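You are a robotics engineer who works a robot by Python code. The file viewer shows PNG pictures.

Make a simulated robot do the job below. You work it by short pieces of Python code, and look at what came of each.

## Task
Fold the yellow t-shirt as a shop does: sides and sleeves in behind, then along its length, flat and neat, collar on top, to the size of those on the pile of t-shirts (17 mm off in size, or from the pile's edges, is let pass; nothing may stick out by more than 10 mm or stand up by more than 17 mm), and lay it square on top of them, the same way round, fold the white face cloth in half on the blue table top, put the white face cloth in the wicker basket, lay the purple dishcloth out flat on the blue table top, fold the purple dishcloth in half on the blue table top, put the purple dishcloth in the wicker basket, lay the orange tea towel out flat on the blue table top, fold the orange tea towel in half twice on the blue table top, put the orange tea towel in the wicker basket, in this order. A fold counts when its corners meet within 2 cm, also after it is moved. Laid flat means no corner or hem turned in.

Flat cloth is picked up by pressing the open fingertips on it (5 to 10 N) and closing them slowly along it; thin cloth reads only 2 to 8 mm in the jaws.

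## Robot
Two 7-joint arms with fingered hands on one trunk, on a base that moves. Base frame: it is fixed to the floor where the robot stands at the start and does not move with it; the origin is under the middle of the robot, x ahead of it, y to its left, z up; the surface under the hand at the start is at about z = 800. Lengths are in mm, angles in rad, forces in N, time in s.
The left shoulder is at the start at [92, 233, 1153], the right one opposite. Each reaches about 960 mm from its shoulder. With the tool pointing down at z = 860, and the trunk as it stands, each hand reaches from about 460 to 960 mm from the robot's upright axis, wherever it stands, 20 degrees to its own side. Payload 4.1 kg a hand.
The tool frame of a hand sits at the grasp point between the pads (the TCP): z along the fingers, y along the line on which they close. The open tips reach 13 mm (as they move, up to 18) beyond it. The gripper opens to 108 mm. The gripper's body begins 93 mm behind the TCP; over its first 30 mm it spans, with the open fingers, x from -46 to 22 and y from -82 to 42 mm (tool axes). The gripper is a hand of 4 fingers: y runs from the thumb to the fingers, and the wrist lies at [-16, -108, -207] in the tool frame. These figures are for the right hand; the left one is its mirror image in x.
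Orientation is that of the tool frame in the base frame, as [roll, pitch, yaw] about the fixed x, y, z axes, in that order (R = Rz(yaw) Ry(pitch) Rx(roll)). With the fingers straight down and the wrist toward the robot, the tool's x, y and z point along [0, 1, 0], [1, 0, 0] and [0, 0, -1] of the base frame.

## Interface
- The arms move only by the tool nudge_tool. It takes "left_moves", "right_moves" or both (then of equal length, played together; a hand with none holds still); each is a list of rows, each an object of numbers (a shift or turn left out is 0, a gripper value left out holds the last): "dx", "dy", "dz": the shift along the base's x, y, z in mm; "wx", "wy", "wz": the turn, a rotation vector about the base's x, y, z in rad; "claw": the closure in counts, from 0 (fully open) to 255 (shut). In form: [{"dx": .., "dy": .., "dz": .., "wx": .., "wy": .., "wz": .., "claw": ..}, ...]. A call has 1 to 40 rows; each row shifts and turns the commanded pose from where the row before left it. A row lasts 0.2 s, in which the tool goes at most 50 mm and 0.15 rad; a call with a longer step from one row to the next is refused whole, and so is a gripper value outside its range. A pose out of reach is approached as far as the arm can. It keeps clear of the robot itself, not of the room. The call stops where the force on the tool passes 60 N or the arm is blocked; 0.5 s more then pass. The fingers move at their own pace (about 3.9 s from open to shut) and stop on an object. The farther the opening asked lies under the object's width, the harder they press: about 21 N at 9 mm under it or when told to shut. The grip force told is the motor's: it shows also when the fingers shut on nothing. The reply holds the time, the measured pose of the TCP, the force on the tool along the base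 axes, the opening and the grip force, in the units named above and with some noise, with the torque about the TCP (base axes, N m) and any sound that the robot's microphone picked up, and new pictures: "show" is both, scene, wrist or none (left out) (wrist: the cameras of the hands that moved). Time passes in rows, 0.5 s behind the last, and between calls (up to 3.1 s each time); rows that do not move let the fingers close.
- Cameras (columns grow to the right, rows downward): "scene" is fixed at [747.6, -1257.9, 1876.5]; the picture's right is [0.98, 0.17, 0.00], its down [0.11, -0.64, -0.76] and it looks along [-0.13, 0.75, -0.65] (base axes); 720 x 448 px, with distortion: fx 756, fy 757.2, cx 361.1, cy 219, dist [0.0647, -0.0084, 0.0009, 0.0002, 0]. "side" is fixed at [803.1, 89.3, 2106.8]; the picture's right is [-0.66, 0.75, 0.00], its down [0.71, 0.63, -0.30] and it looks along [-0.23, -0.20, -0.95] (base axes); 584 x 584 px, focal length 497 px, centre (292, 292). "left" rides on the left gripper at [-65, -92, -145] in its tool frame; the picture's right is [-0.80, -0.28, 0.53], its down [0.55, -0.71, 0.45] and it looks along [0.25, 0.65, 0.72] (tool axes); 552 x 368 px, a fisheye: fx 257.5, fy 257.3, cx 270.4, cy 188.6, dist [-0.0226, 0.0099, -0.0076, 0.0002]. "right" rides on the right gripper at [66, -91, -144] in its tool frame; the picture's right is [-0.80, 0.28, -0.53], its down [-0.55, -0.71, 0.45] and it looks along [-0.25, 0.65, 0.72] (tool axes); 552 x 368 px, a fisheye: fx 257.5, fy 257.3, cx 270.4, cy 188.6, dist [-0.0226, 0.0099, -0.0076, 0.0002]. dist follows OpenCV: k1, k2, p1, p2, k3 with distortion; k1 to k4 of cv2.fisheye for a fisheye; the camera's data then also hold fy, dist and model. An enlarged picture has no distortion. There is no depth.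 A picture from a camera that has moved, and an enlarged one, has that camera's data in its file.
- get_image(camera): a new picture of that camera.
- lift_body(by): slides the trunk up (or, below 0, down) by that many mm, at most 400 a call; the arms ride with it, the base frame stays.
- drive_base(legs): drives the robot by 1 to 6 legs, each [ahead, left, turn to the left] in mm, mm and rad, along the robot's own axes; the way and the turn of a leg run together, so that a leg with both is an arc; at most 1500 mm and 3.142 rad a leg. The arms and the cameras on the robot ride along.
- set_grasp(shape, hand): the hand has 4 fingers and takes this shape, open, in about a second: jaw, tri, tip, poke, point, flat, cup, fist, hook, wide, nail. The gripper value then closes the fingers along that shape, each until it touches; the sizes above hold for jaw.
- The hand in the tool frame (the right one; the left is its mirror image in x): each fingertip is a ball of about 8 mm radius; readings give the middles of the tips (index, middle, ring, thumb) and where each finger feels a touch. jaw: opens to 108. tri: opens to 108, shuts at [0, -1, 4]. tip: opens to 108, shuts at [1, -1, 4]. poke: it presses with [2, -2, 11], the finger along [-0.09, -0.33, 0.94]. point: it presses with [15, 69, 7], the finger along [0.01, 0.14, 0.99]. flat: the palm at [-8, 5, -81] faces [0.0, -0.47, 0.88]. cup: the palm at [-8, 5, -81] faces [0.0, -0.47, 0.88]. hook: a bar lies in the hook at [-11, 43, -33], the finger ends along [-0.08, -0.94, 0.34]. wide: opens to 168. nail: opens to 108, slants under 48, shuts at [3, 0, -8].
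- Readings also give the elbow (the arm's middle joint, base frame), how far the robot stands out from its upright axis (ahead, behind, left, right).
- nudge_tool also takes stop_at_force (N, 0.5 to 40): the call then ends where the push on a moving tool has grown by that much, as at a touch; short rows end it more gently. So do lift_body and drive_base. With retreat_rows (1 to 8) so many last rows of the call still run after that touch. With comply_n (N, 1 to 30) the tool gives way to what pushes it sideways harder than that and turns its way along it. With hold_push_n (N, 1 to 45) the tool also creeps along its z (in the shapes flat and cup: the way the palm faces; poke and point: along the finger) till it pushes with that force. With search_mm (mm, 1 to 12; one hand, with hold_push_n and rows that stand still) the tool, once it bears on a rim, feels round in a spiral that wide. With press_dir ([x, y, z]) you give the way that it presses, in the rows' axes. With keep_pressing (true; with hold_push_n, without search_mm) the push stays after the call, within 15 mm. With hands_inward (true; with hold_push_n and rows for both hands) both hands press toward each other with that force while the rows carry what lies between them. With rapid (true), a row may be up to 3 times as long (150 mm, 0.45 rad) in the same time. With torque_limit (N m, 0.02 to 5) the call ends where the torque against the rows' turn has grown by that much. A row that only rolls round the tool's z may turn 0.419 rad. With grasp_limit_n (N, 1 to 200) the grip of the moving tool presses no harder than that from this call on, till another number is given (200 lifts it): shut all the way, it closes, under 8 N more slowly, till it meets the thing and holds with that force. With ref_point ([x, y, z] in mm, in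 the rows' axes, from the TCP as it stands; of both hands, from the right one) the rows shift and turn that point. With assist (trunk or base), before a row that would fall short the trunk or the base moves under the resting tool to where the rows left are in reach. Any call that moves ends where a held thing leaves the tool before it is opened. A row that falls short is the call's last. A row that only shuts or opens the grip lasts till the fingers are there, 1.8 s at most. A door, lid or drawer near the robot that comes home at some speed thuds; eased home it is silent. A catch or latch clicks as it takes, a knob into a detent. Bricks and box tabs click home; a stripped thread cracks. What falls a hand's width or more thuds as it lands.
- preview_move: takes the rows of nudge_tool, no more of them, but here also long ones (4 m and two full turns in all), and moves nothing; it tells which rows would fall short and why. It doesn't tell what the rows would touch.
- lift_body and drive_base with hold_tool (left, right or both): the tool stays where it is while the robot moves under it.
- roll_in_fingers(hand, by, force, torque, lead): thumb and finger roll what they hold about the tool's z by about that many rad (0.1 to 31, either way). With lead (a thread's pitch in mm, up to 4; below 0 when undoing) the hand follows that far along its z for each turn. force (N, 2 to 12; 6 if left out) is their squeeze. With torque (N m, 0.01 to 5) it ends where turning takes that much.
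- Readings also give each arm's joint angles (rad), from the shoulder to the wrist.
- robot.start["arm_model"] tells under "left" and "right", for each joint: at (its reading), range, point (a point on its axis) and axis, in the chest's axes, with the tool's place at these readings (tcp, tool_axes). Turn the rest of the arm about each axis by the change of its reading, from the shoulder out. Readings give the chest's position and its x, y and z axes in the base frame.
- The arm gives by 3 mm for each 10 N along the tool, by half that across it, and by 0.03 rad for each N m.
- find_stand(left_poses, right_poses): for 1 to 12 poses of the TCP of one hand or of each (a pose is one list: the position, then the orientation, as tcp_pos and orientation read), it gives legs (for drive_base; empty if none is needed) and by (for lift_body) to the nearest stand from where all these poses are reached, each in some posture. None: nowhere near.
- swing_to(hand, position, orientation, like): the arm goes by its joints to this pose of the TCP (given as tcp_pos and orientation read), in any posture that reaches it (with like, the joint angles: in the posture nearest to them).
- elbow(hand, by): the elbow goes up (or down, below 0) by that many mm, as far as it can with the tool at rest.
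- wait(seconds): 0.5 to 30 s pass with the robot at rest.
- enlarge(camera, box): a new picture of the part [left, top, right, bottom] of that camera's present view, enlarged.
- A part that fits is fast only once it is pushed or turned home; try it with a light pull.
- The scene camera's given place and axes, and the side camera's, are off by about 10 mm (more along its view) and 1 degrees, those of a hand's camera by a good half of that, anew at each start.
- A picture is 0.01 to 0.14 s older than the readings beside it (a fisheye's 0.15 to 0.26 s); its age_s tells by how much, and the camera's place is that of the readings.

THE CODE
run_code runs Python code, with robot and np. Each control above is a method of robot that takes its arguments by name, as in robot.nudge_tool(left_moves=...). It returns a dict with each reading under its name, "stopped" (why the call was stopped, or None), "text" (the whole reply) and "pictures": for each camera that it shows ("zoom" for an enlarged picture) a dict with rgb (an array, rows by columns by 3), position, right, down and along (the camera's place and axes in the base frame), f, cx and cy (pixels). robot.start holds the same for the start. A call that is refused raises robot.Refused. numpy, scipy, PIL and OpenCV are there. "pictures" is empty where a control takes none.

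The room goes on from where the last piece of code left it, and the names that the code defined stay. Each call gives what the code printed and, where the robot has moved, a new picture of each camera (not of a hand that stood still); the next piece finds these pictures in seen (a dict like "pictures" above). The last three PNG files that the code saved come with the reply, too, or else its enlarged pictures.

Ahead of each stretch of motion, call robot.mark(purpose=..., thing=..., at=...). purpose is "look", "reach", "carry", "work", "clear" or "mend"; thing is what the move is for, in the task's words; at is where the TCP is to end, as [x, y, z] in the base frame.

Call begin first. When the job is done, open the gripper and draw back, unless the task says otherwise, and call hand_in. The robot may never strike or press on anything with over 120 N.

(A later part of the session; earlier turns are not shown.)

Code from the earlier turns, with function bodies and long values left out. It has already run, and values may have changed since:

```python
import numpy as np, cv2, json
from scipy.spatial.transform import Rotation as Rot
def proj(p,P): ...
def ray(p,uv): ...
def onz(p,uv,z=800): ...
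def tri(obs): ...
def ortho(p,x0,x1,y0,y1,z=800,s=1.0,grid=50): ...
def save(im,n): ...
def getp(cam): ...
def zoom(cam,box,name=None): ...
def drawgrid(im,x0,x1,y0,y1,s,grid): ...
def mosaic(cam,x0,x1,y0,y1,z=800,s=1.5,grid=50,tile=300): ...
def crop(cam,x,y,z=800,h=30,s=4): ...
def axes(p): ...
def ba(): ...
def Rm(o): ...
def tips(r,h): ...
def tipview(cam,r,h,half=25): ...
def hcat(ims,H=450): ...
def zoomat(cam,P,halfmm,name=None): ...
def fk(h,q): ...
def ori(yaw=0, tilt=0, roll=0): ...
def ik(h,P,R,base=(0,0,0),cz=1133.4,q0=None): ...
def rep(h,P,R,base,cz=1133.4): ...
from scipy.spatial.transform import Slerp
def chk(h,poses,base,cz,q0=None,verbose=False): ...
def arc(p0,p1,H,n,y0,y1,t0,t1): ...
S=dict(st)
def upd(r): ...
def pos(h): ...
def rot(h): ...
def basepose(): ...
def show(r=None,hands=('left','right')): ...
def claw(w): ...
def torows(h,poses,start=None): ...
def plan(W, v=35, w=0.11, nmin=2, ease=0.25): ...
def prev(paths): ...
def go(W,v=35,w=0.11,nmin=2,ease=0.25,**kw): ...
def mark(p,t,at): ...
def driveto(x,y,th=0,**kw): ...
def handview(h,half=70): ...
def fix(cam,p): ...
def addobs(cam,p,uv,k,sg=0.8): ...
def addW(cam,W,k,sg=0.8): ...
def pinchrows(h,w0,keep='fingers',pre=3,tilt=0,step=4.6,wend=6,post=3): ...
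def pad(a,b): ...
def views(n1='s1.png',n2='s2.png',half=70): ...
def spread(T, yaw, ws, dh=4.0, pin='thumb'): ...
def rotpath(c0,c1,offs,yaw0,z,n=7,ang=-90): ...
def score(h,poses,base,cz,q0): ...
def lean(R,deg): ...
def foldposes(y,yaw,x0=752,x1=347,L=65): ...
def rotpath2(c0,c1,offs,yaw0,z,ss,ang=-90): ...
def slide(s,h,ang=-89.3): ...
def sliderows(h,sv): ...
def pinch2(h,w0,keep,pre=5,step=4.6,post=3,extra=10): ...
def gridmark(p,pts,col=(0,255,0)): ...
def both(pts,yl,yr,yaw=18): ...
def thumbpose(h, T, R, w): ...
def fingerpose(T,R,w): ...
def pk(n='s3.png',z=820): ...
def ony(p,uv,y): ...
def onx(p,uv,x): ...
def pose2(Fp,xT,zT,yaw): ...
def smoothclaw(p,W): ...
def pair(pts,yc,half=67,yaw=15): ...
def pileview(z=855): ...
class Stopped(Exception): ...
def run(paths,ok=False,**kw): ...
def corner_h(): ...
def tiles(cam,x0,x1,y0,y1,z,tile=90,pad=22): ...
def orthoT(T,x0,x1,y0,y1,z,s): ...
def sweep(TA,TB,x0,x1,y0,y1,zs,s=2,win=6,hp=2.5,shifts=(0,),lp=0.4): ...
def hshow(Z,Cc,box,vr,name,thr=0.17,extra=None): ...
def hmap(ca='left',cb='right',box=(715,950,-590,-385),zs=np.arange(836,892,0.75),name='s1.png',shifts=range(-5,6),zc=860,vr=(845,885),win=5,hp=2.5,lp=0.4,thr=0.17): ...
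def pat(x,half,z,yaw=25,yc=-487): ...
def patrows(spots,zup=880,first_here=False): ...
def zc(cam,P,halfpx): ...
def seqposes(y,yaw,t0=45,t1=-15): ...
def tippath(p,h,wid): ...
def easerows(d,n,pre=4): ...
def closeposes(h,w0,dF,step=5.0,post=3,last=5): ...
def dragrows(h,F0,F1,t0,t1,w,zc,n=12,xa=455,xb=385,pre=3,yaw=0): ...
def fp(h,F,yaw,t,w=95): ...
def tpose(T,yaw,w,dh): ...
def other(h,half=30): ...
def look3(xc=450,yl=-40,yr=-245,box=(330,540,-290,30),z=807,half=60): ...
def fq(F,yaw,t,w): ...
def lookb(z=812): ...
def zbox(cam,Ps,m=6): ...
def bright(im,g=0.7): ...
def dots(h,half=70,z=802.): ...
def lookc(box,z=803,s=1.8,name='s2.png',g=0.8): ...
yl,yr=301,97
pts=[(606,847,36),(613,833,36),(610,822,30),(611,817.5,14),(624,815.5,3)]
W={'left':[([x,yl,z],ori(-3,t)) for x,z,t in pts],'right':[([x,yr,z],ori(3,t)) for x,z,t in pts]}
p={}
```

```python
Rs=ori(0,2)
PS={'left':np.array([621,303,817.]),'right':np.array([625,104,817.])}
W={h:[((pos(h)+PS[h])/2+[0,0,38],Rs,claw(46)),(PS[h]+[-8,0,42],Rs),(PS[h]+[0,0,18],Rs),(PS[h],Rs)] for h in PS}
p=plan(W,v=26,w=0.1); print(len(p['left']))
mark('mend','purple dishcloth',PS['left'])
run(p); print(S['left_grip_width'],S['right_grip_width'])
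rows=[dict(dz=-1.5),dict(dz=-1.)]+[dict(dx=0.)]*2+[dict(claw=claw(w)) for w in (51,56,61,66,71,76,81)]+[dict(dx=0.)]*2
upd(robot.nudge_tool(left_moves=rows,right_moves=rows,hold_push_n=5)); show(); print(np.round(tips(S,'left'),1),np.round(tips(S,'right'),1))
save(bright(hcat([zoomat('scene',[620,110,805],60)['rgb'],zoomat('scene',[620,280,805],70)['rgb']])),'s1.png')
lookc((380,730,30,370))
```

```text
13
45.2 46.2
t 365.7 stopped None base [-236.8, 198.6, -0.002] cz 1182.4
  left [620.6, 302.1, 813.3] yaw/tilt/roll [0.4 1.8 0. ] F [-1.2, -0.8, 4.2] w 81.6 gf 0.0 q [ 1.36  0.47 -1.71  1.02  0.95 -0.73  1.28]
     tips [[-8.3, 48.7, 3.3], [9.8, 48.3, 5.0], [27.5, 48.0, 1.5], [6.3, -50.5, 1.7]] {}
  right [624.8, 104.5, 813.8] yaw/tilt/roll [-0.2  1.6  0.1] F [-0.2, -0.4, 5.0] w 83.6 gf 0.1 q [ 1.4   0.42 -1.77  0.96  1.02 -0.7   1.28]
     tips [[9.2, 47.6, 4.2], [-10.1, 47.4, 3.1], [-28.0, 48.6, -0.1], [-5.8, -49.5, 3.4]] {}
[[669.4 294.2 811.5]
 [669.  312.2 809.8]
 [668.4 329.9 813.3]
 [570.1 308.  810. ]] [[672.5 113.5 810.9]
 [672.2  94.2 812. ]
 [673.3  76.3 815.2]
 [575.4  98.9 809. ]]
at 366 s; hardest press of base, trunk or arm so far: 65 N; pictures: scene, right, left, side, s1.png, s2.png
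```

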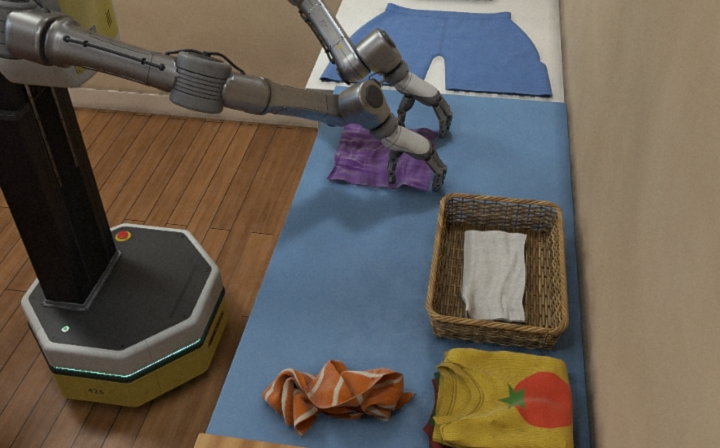

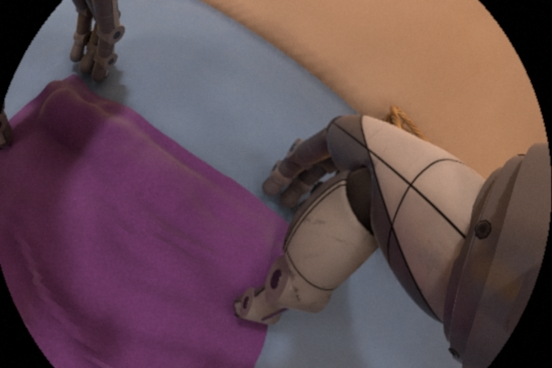

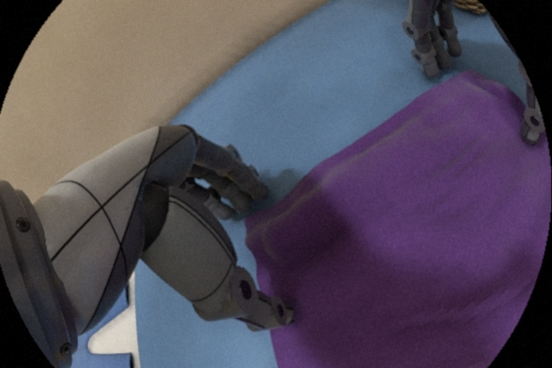

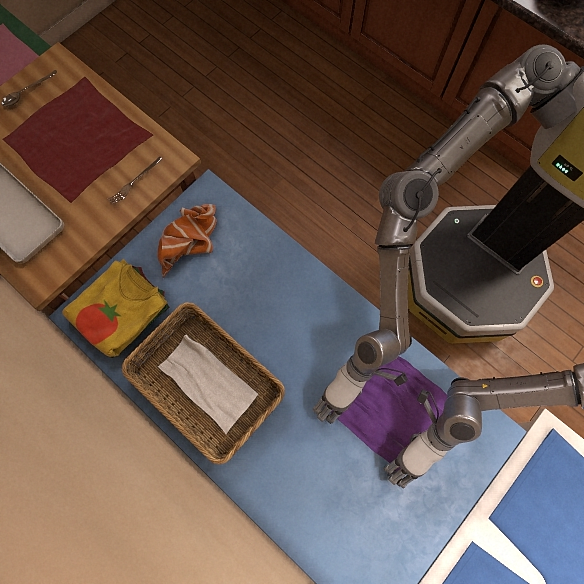

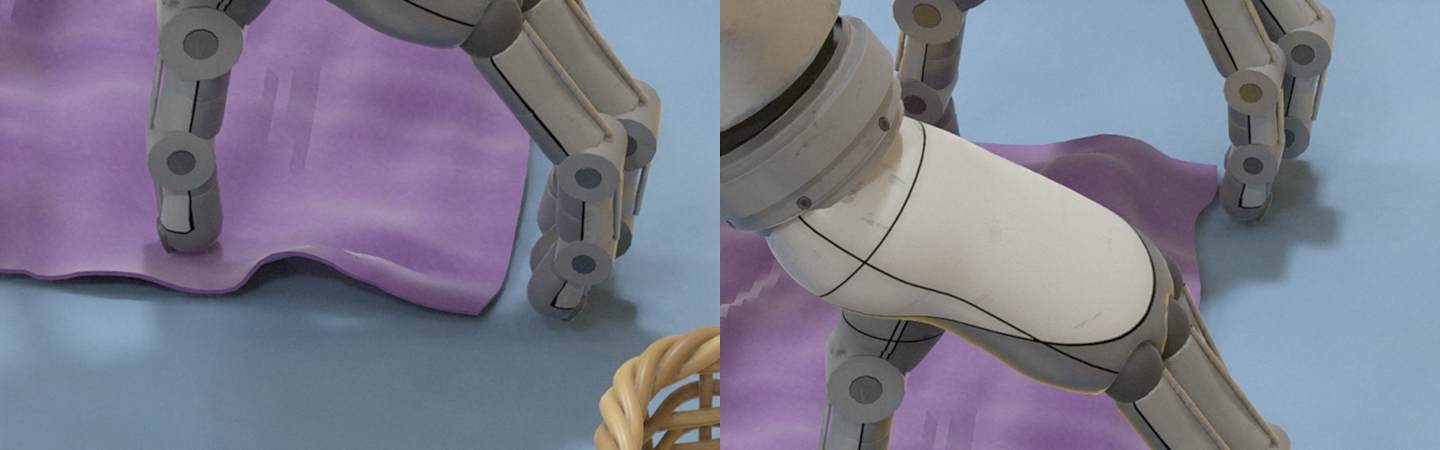

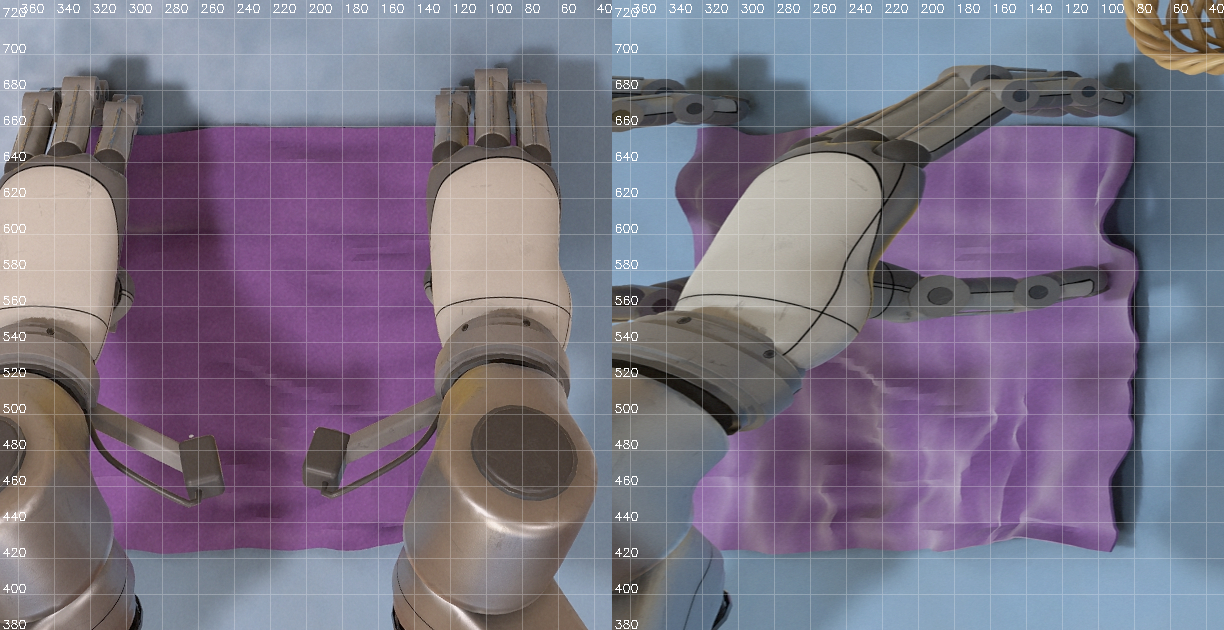

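```python
p={}
for h,xh,y,yn in (('left',620,304,298),('right',606,101,104)):
    P=pos(h); R=rot(h); a=fp(h,[xh,y,809.8],0,-5,82); n=fp(h,[450,yn,838],0,0,95)
    out=[(P+[0,0,6],R),(P+[-6,0,17],R),((P+a[0])/2+[0,0,25],ori(0,-2)),(a[0]+[4,0,22],a[1]),(a[0]+[0,0,10],a[1]),(a[0]+[0,0,3],a[1]),a,a,(a[0]+[0,0,6],a[1]),(a[0]+[-6,0,20],a[1],claw(95))]
    for k,z in ((0.18,30),(0.4,34),(0.63,33),(0.83,29),(0.95,25)):
        Q=a[0]+(n[0]-a[0])*k; Q[2]=a[0][2]+z; out.append((Q,ori(0,-5*(1-k))))
    out.append(n); p[h]=out
mark('work','purple dishcloth',p['left'][6][0])
run(p); show()
save(bright(hcat([zoomat('scene',[580,130,805],90)['rgb'],zoomat('scene',[580,280,805],90)['rgb']])),'s1.png')
lookc((380,730,30,370))
save(bright(np.hstack([zoomat('left',[500,230,803],150)['rgb'],zoomat('right',[500,170,803],150)['rgb']])),'s3.png')
```

```text
t 370.2 stopped None base [-236.8, 198.6, -0.002] cz 1181.5
  left [394.6, 297.6, 839.5] yaw/tilt/roll [0.  0.2 0.1] F [-0.4, 0.9, 0.1] w 97.6 gf 0.0 q [ 1.32  0.84 -1.72  2.02  0.56 -1.18  1.81]
     tips [[-8.9, 54.9, 4.0], [9.6, 54.8, 3.5], [27.8, 55.3, 0.3], [6.7, -55.2, 3.2]] {}
  right [394.8, 103.6, 839.0] yaw/tilt/roll [ 0.   0.5 -0.3] F [0.9, -0.1, -1.6] w 96.6 gf 0.0 q [ 1.37  0.82 -1.78  2.01  0.56 -1.17  1.86]
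     tips [[8.8, 54.8, 4.3], [-10.0, 54.5, 4.0], [-28.6, 55.1, -0.6], [-7.1, -54.4, 3.3]] {}
at 370 s; hardest press of base, trunk or arm so far: 65 N; pictures: scene, right, left, side, s1.png, s2.png, s3.png
```

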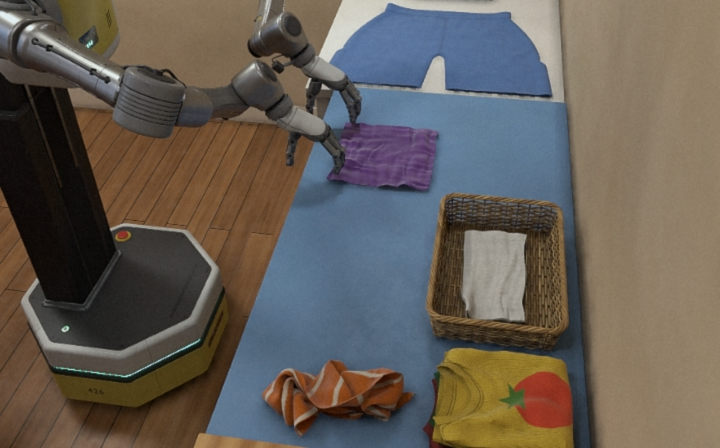

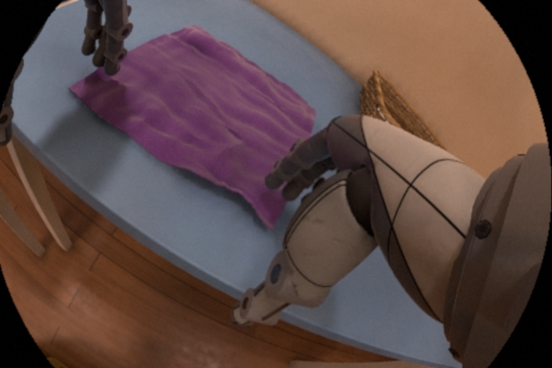

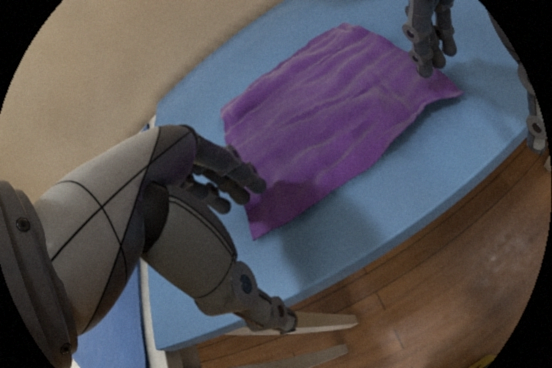

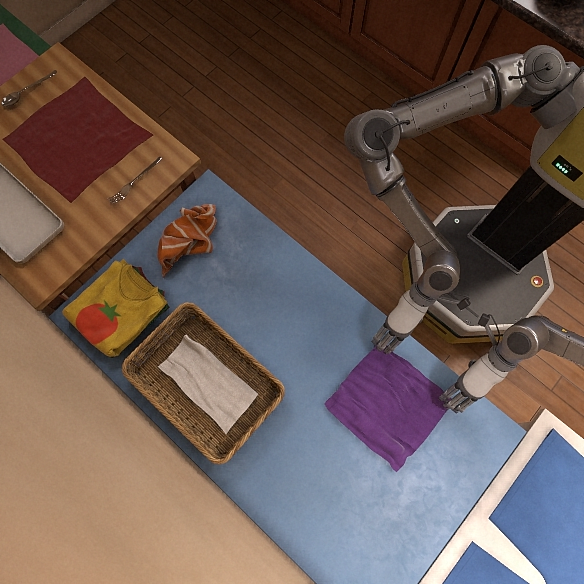

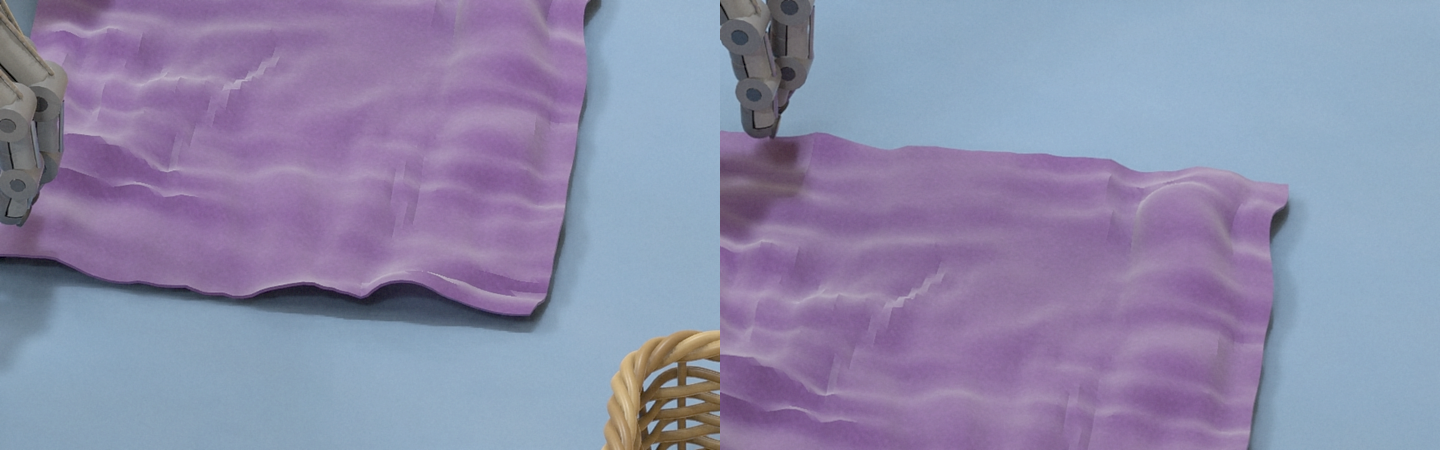

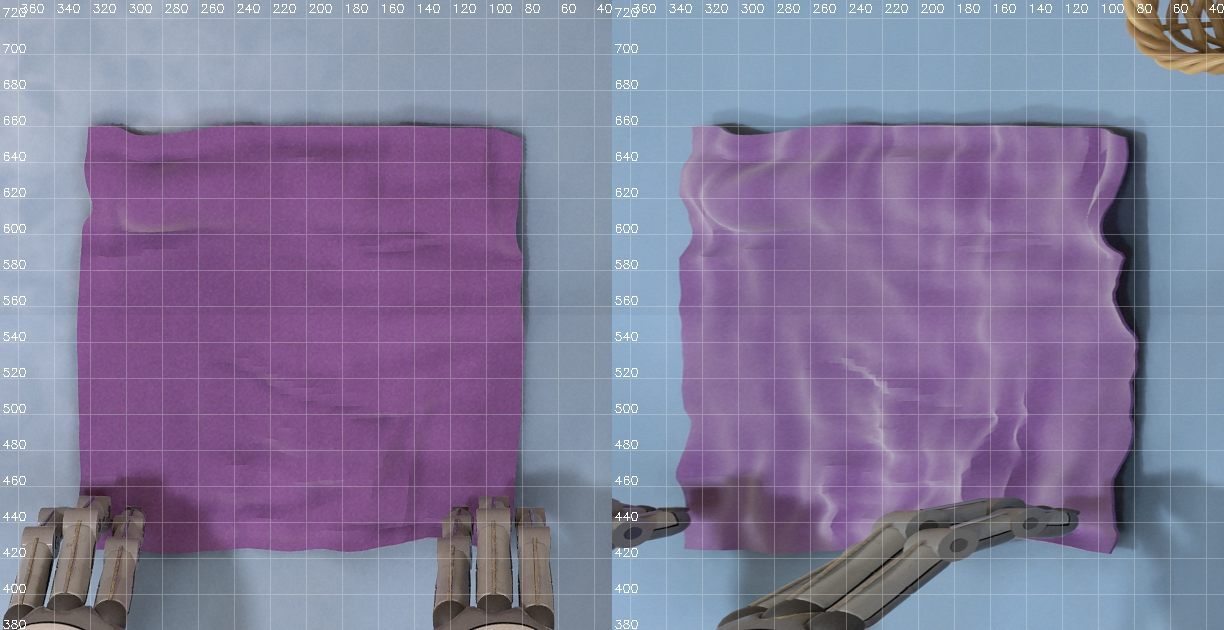

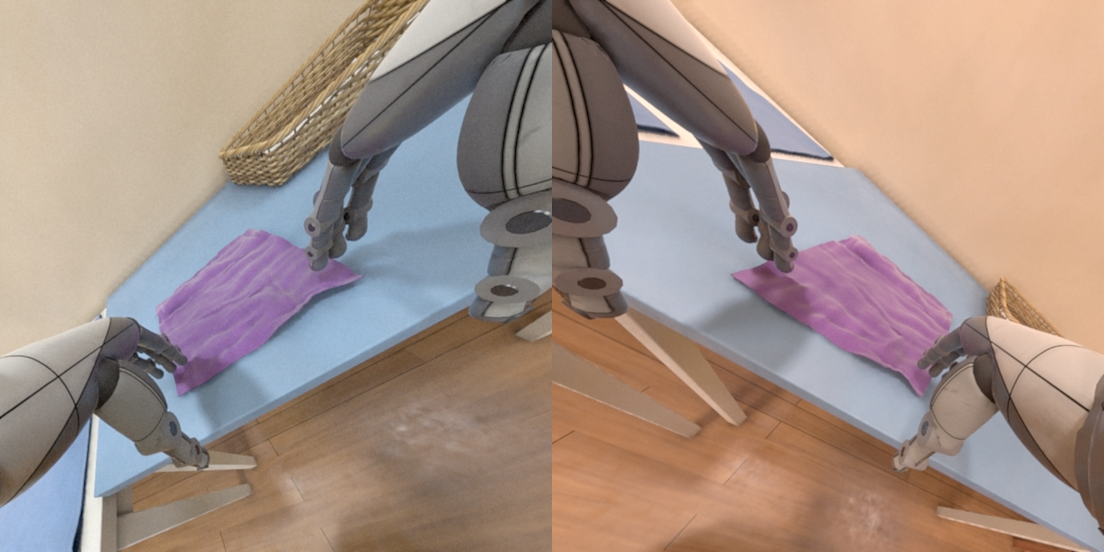

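```python
F0={'left':[449,299],'right':[449,105]}
W={h:[fp(h,[F0[h][0]-2,F0[h][1],834],0,18,104)+(claw(104),),fp(h,[F0[h][0],F0[h][1],822],0,30,104),fp(h,[F0[h][0],F0[h][1],811.5],0,30,104)] for h in F0}
p=plan(W,v=12,w=0.11); print(tippath(p,'right',104))
mark('reach','purple dishcloth',W['left'][-1][0])
run(p); print(np.round(tips(S,'left')),np.round(tips(S,'right')))
rows=easerows([-81,0,0],10,3)
mark('work','purple dishcloth',pos('left')+[-81,0,0])
upd(robot.nudge_tool(left_moves=rows,right_moves=rows,hold_push_n=5.5,press_dir=[0,0,-1])); show()
print(np.round(tips(S,'left')),np.round(tips(S,'right')))
save(bright(hcat([zoomat('scene',[360,100,805],55)['rgb'],zoomat('scene',[360,300,805],55)['rgb']])),'s1.png')
lookc((290,640,30,370))
save(bright(np.hstack([zoomat('left',pos('left')+[35,0,20],60)['rgb'],zoomat('right',pos('right')+[35,0,20],60)['rgb']])),'s3.png')
```

```text
[[454. 836. 333. 833.]
 [451. 837. 331. 824.]
 [449. 836. 331. 811.]
 [447. 834. 332. 798.]
 [448. 831. 338. 782.]
 [449. 824. 344. 766.]
 [449. 815. 344. 757.]
 [449. 812. 344. 753.]]
[[448. 289. 812.]
 [449. 308. 812.]
 [447. 327. 815.]
 [344. 307. 754.]] [[448. 114. 810.]
 [448.  95. 811.]
 [448.  77. 814.]
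 [344.  98. 753.]]
t 375.3 stopped None base [-236.8, 198.6, -0.002] cz 1182.0
  left [314.4, 299.8, 781.0] yaw/tilt/roll [-0.2 30.6  0. ] F [3.1, 2.2, 5.6] w 101.7 gf 0.0 q [ 0.93  0.75 -1.84  2.05 -0.41 -1.57  2.07]
     tips [[-8.0, 59.5, 3.7], [9.6, 59.2, 4.5], [27.9, 59.9, -0.1], [7.3, -59.4, 1.4]] {}
  right [314.6, 104.5, 781.9] yaw/tilt/roll [-0.1 30.9  0.1] F [2.3, 0.8, 6.7] w 104.0 gf 0.2 q [ 0.99  0.71 -1.91  2.04 -0.37 -1.6   2.13]
     tips [[9.5, 57.3, 5.2], [-10.3, 59.6, 3.9], [-28.2, 60.6, 0.3], [-6.9, -59.5, 2.1]] {}
[[367. 292. 808.]
 [368. 309. 807.]
 [366. 328. 812.]
 [264. 307. 750.]] [[366. 114. 807.]
 [368.  94. 809.]
 [367.  76. 813.]
 [265.  98. 750.]]
at 376 s; hardest press of base, trunk or arm so far: 65 N; pictures: scene, right, left, side, s1.png, s2.png, s3.png
```

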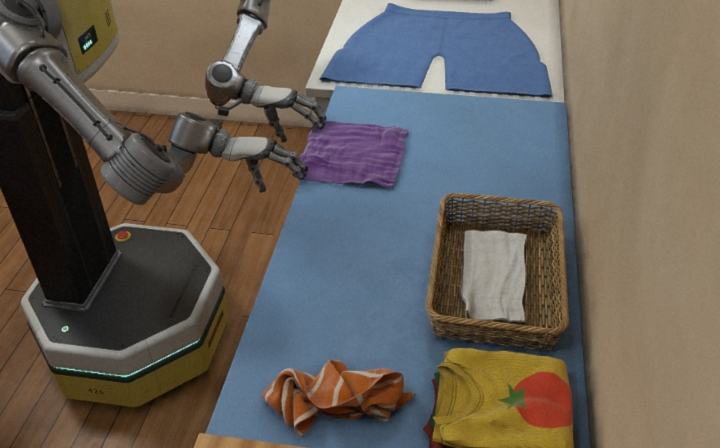

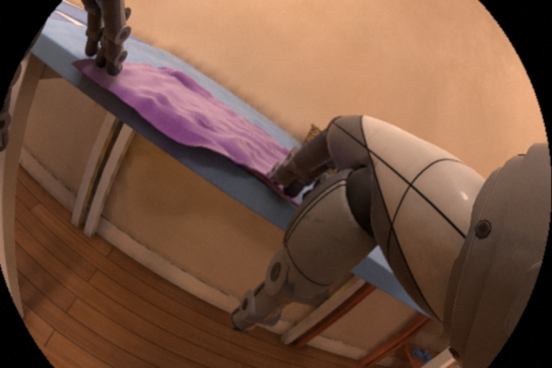

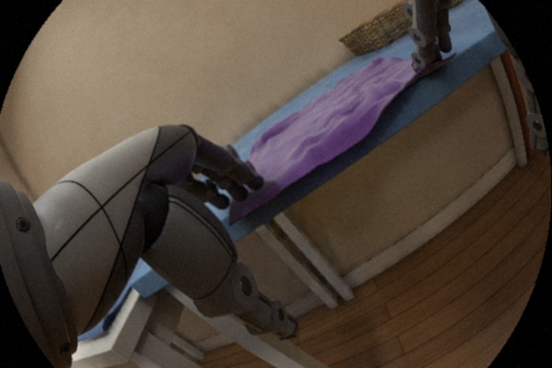

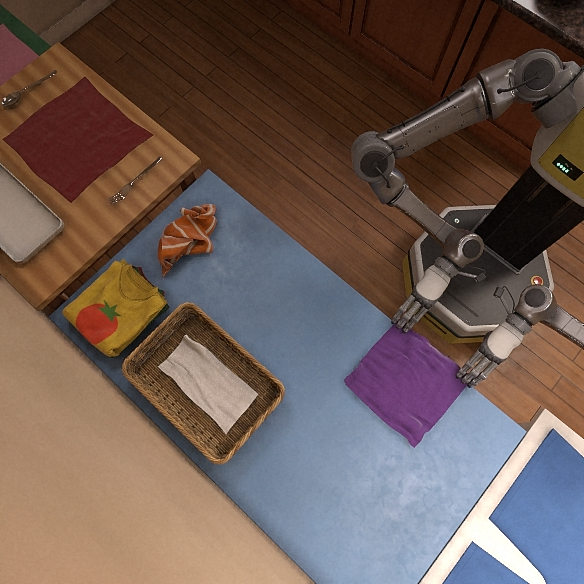

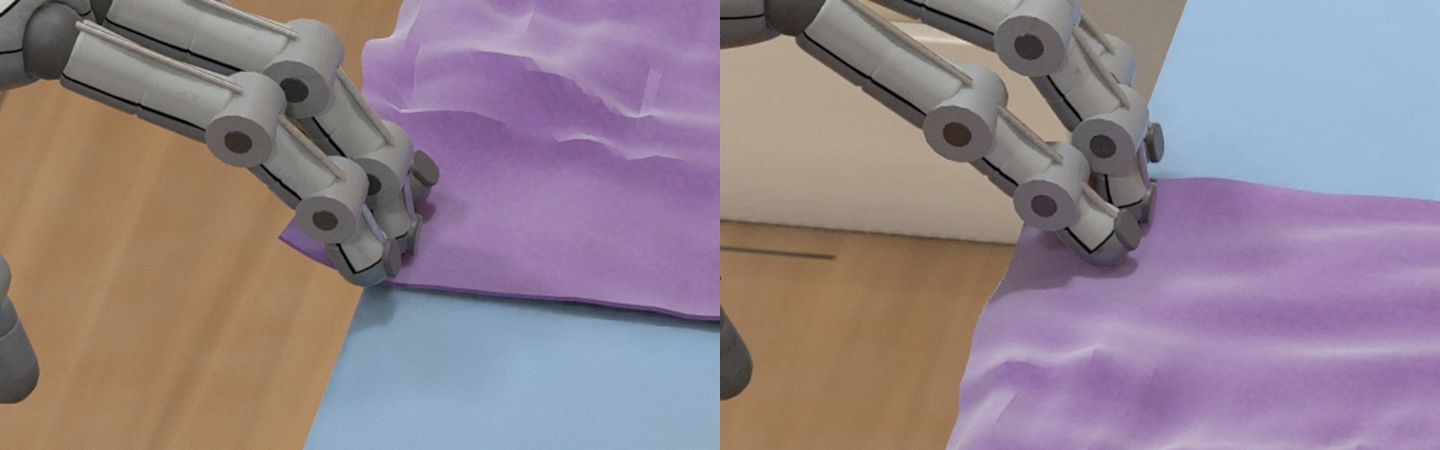

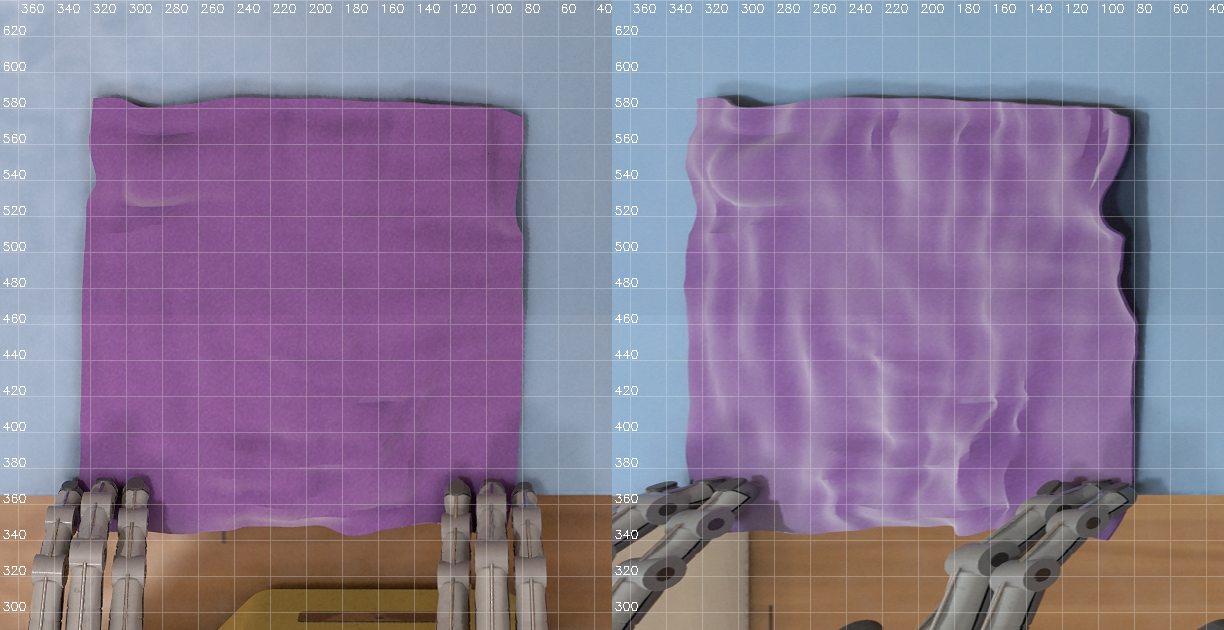

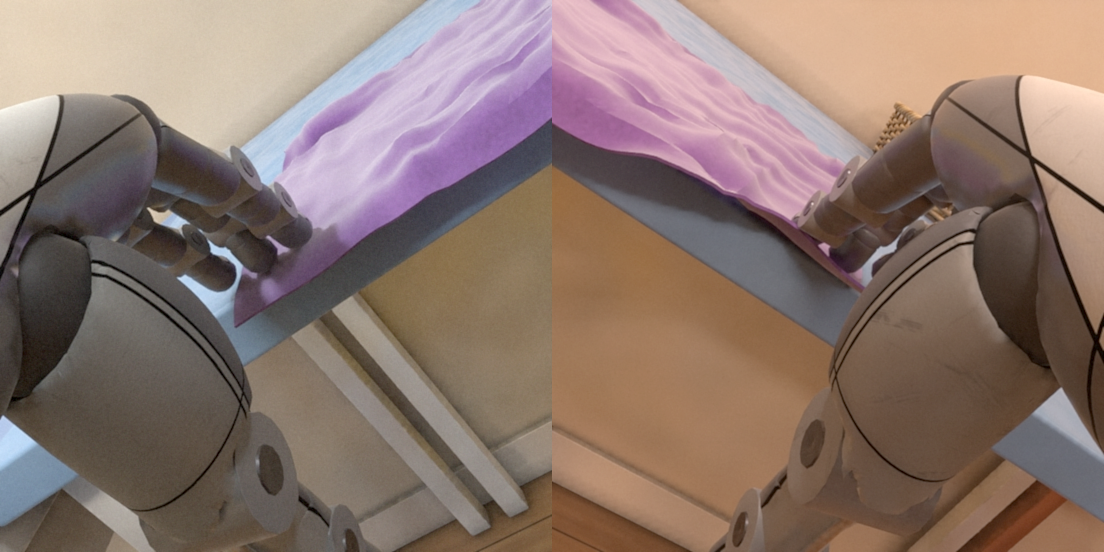

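```python
def closeposes2(h,w0,dF,t0,t1,yaw=0,step=5.2,post=3,last=5):
    F0=pos(h)+rot(h)@[0,w0/2+8,4]; ws=list(np.arange(w0-step,3,-step))+[0]; out=[]
    for i,w in enumerate(ws):
        f=np.clip((i-(len(ws)-1-last))/last,0,1); R=ori(yaw,t0+(t1-t0)*min(1,(i+1)/9))
        P,_,c=fingerpose(F0+np.array(dF,float)*f+[0,0,0.9],R,max(w,2)); out.append((P,R,claw(w)))
    return out+[out[-1]]*post
p={'left':closeposes2('left',103,[-6,0,1],30.6,50),'right':closeposes2('right',103,[-6,0,1],30.9,50)}
prev(p)
mark('reach','purple dishcloth',p['left'][-1][0])
run(p,grasp_limit_n=12); show()
print(np.round(tips(S,'left')),np.round(tips(S,'right')))
save(bright(hcat([zoomat('scene',[360,100,805],45)['rgb'],zoomat('scene',[360,300,805],45)['rgb']])),'s1.png')
lookc((290,640,30,370))
save(bright(np.hstack([zoomat('left',pos('left'),45)['rgb'],zoomat('right',pos('right'),45)['rgb']])),'s3.png')
```

```text
rows 23 every row is in reach
left fingertips at the last pose, as now bent (base frame): [[394.0, 292.0, 845.0], [394.0, 310.0, 845.0], [392.0, 328.0, 849.0], [316.0, 307.0, 757.0]]
right fingertips at the last pose, as now bent (base frame): [[395.0, 113.0, 844.0], [394.0, 94.0, 845.0], [392.0, 76.0, 849.0], [315.0, 97.0, 757.0]]
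t 380.7 stopped None base [-236.8, 198.6, -0.002] cz 1182.6
  left [352.7, 299.2, 804.1] yaw/tilt/roll [-0.1 49.3  0.1] F [1.9, 3.0, 5.7] w 0.0 gf 11.6 q [ 0.92  0.7  -1.87  1.86 -0.69 -1.64  2.16]
     tips [[-8.8, 10.1, 4.7], [9.6, 12.9, 4.0], [26.3, 3.6, -0.1], [-2.4, -3.6, 3.3]] {}
  right [352.9, 104.4, 804.9] yaw/tilt/roll [ 0.1 49.2  0.1] F [0.9, -1.4, 6.0] w 0.0 gf 11.8 q [ 0.98  0.66 -1.95  1.85 -0.63 -1.69  2.21]
     tips [[9.8, 9.1, 5.0], [-10.4, 10.3, 5.8], [-26.9, 1.1, 1.1], [1.4, -7.8, 4.3]] {}
[[363. 290. 809.]
 [364. 309. 811.]
 [355. 325. 807.]
 [353. 297. 799.]] [[363. 114. 809.]
 [364.  94. 809.]
 [355.  78. 805.]
 [351. 106. 796.]]
at 381 s; hardest press of base, trunk or arm so far: 65 N; pictures: scene, right, left, side, s1.png, s2.png, s3.png
```

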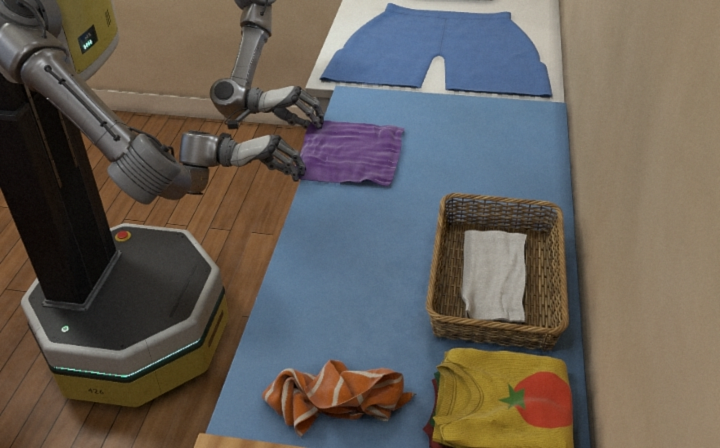

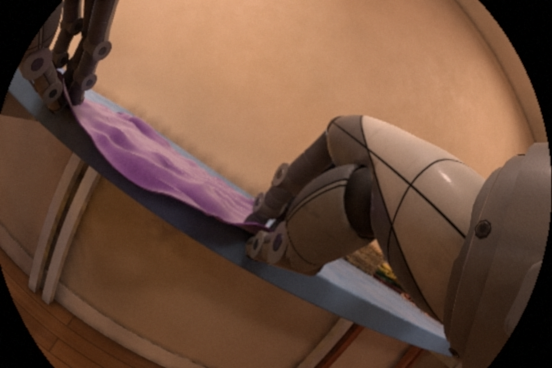

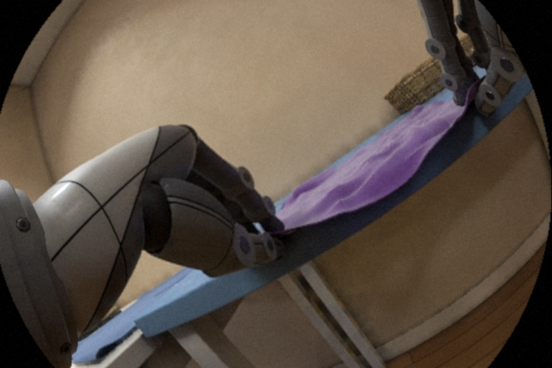

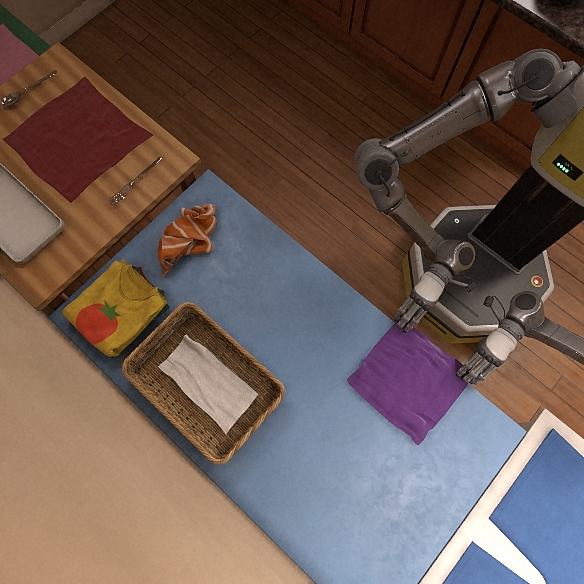

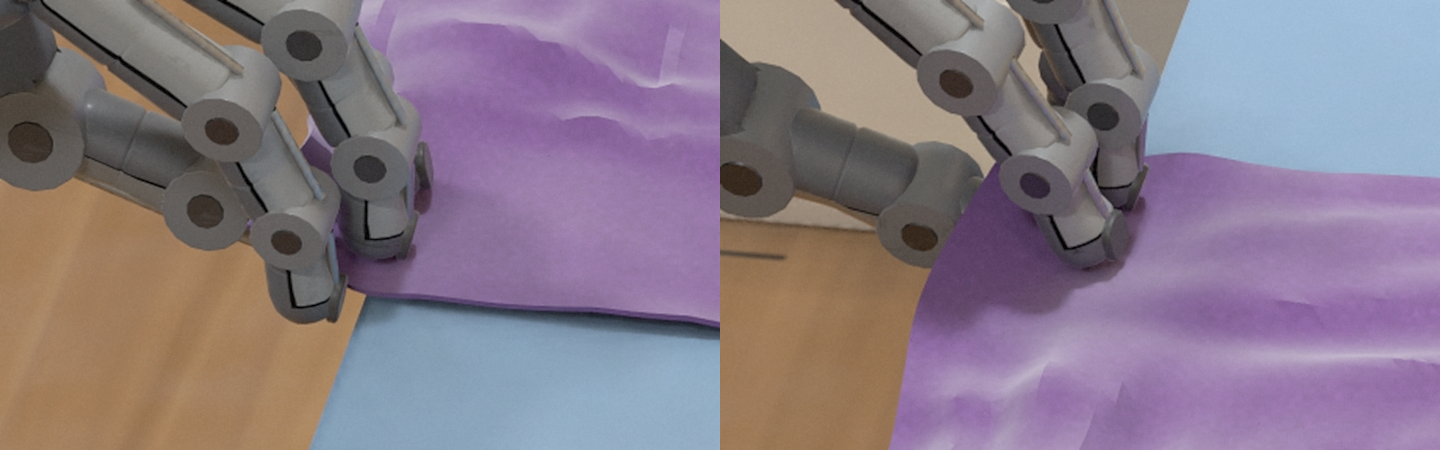

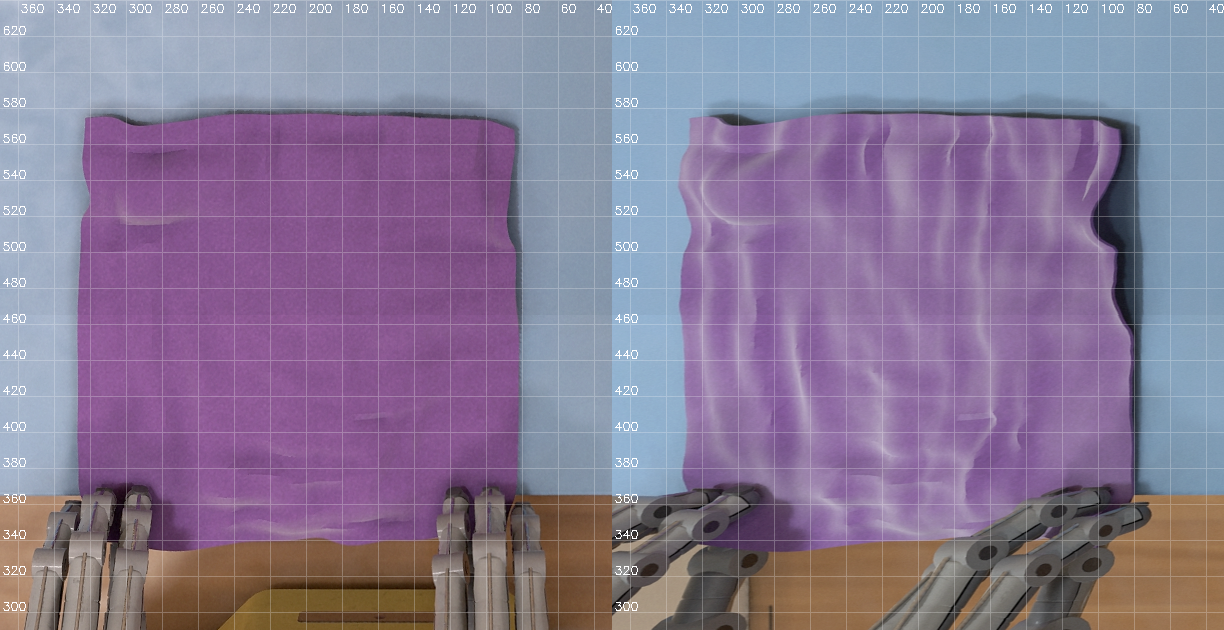

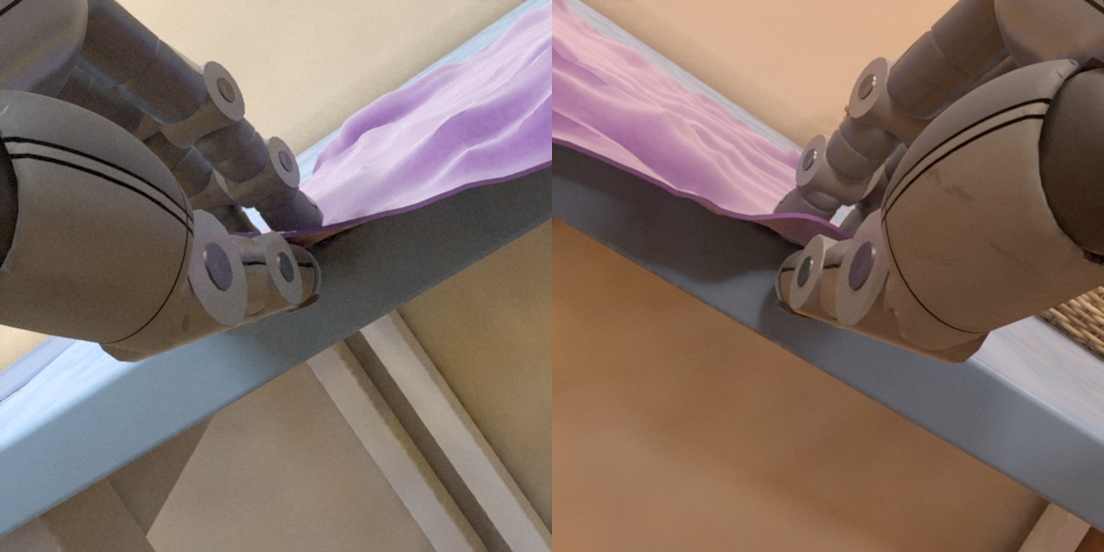

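```python
pts=[(358,826,45),(376,850,36),(408,876,22),(453,892,5),(500,868,-10),(532,838,-18),(549,820,-20)]
W={'left':[([x+(2 if x>490 else 0),299.5,z],ori(0,t)) for x,z,t in pts],'right':[([x-(3 if x>490 else 0),104.5,z],ori(0,t)) for x,z,t in pts]}
p=plan(W,v=19,w=0.09); prev(p)
mark('work','purple dishcloth',W['left'][-1][0])
run(p); show()
save(bright(hcat([zoomat('scene',[520,100,810],60)['rgb'],zoomat('scene',[520,300,810],60)['rgb']])),'s1.png')
lookc((400,640,40,360),s=2.2)
save(bright(np.hstack([zoomat('left',pos('left'),55)['rgb'],zoomat('right',pos('right'),55)['rgb']])),'s3.png')
```

```text
rows 21 every row is in reach
left fingertips at the last pose, as now bent (base frame): [[559.0, 291.0, 811.0], [560.0, 310.0, 811.0], [555.0, 327.0, 817.0], [546.0, 298.0, 816.0]]
right fingertips at the last pose, as now bent (base frame): [[551.0, 113.0, 811.0], [553.0, 94.0, 810.0], [546.0, 77.0, 817.0], [538.0, 105.0, 817.0]]
t 386.3 stopped None base [-236.8, 198.6, -0.002] cz 1183.1
  left [551.6, 300.0, 819.1] yaw/tilt/roll [  0.  -19.8  -0. ] F [-1.9, 0.0, 1.2] w 0.0 gf 11.9 q [ 1.39  0.47 -1.55  1.02  1.37 -1.04  0.92]
     tips [[-8.8, 10.1, 4.7], [9.5, 11.3, 5.2], [26.3, 3.1, -0.4], [-1.7, -3.8, 3.3]] {}
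  right [546.3, 104.9, 818.2] yaw/tilt/roll [  0.2 -20.1   0. ] F [1.2, -0.9, -0.3] w 0.0 gf 12.5 q [ 1.41  0.46 -1.6   1.03  1.4  -1.02  0.94]
     tips [[10.1, 6.6, 5.3], [-8.6, 7.3, 4.5], [-26.9, 1.1, 1.1], [2.1, -6.8, 2.9]] {}
at 386 s; hardest press of base, trunk or arm so far: 65 N; pictures: scene, right, left, side, s1.png, s2.png, s3.png
```

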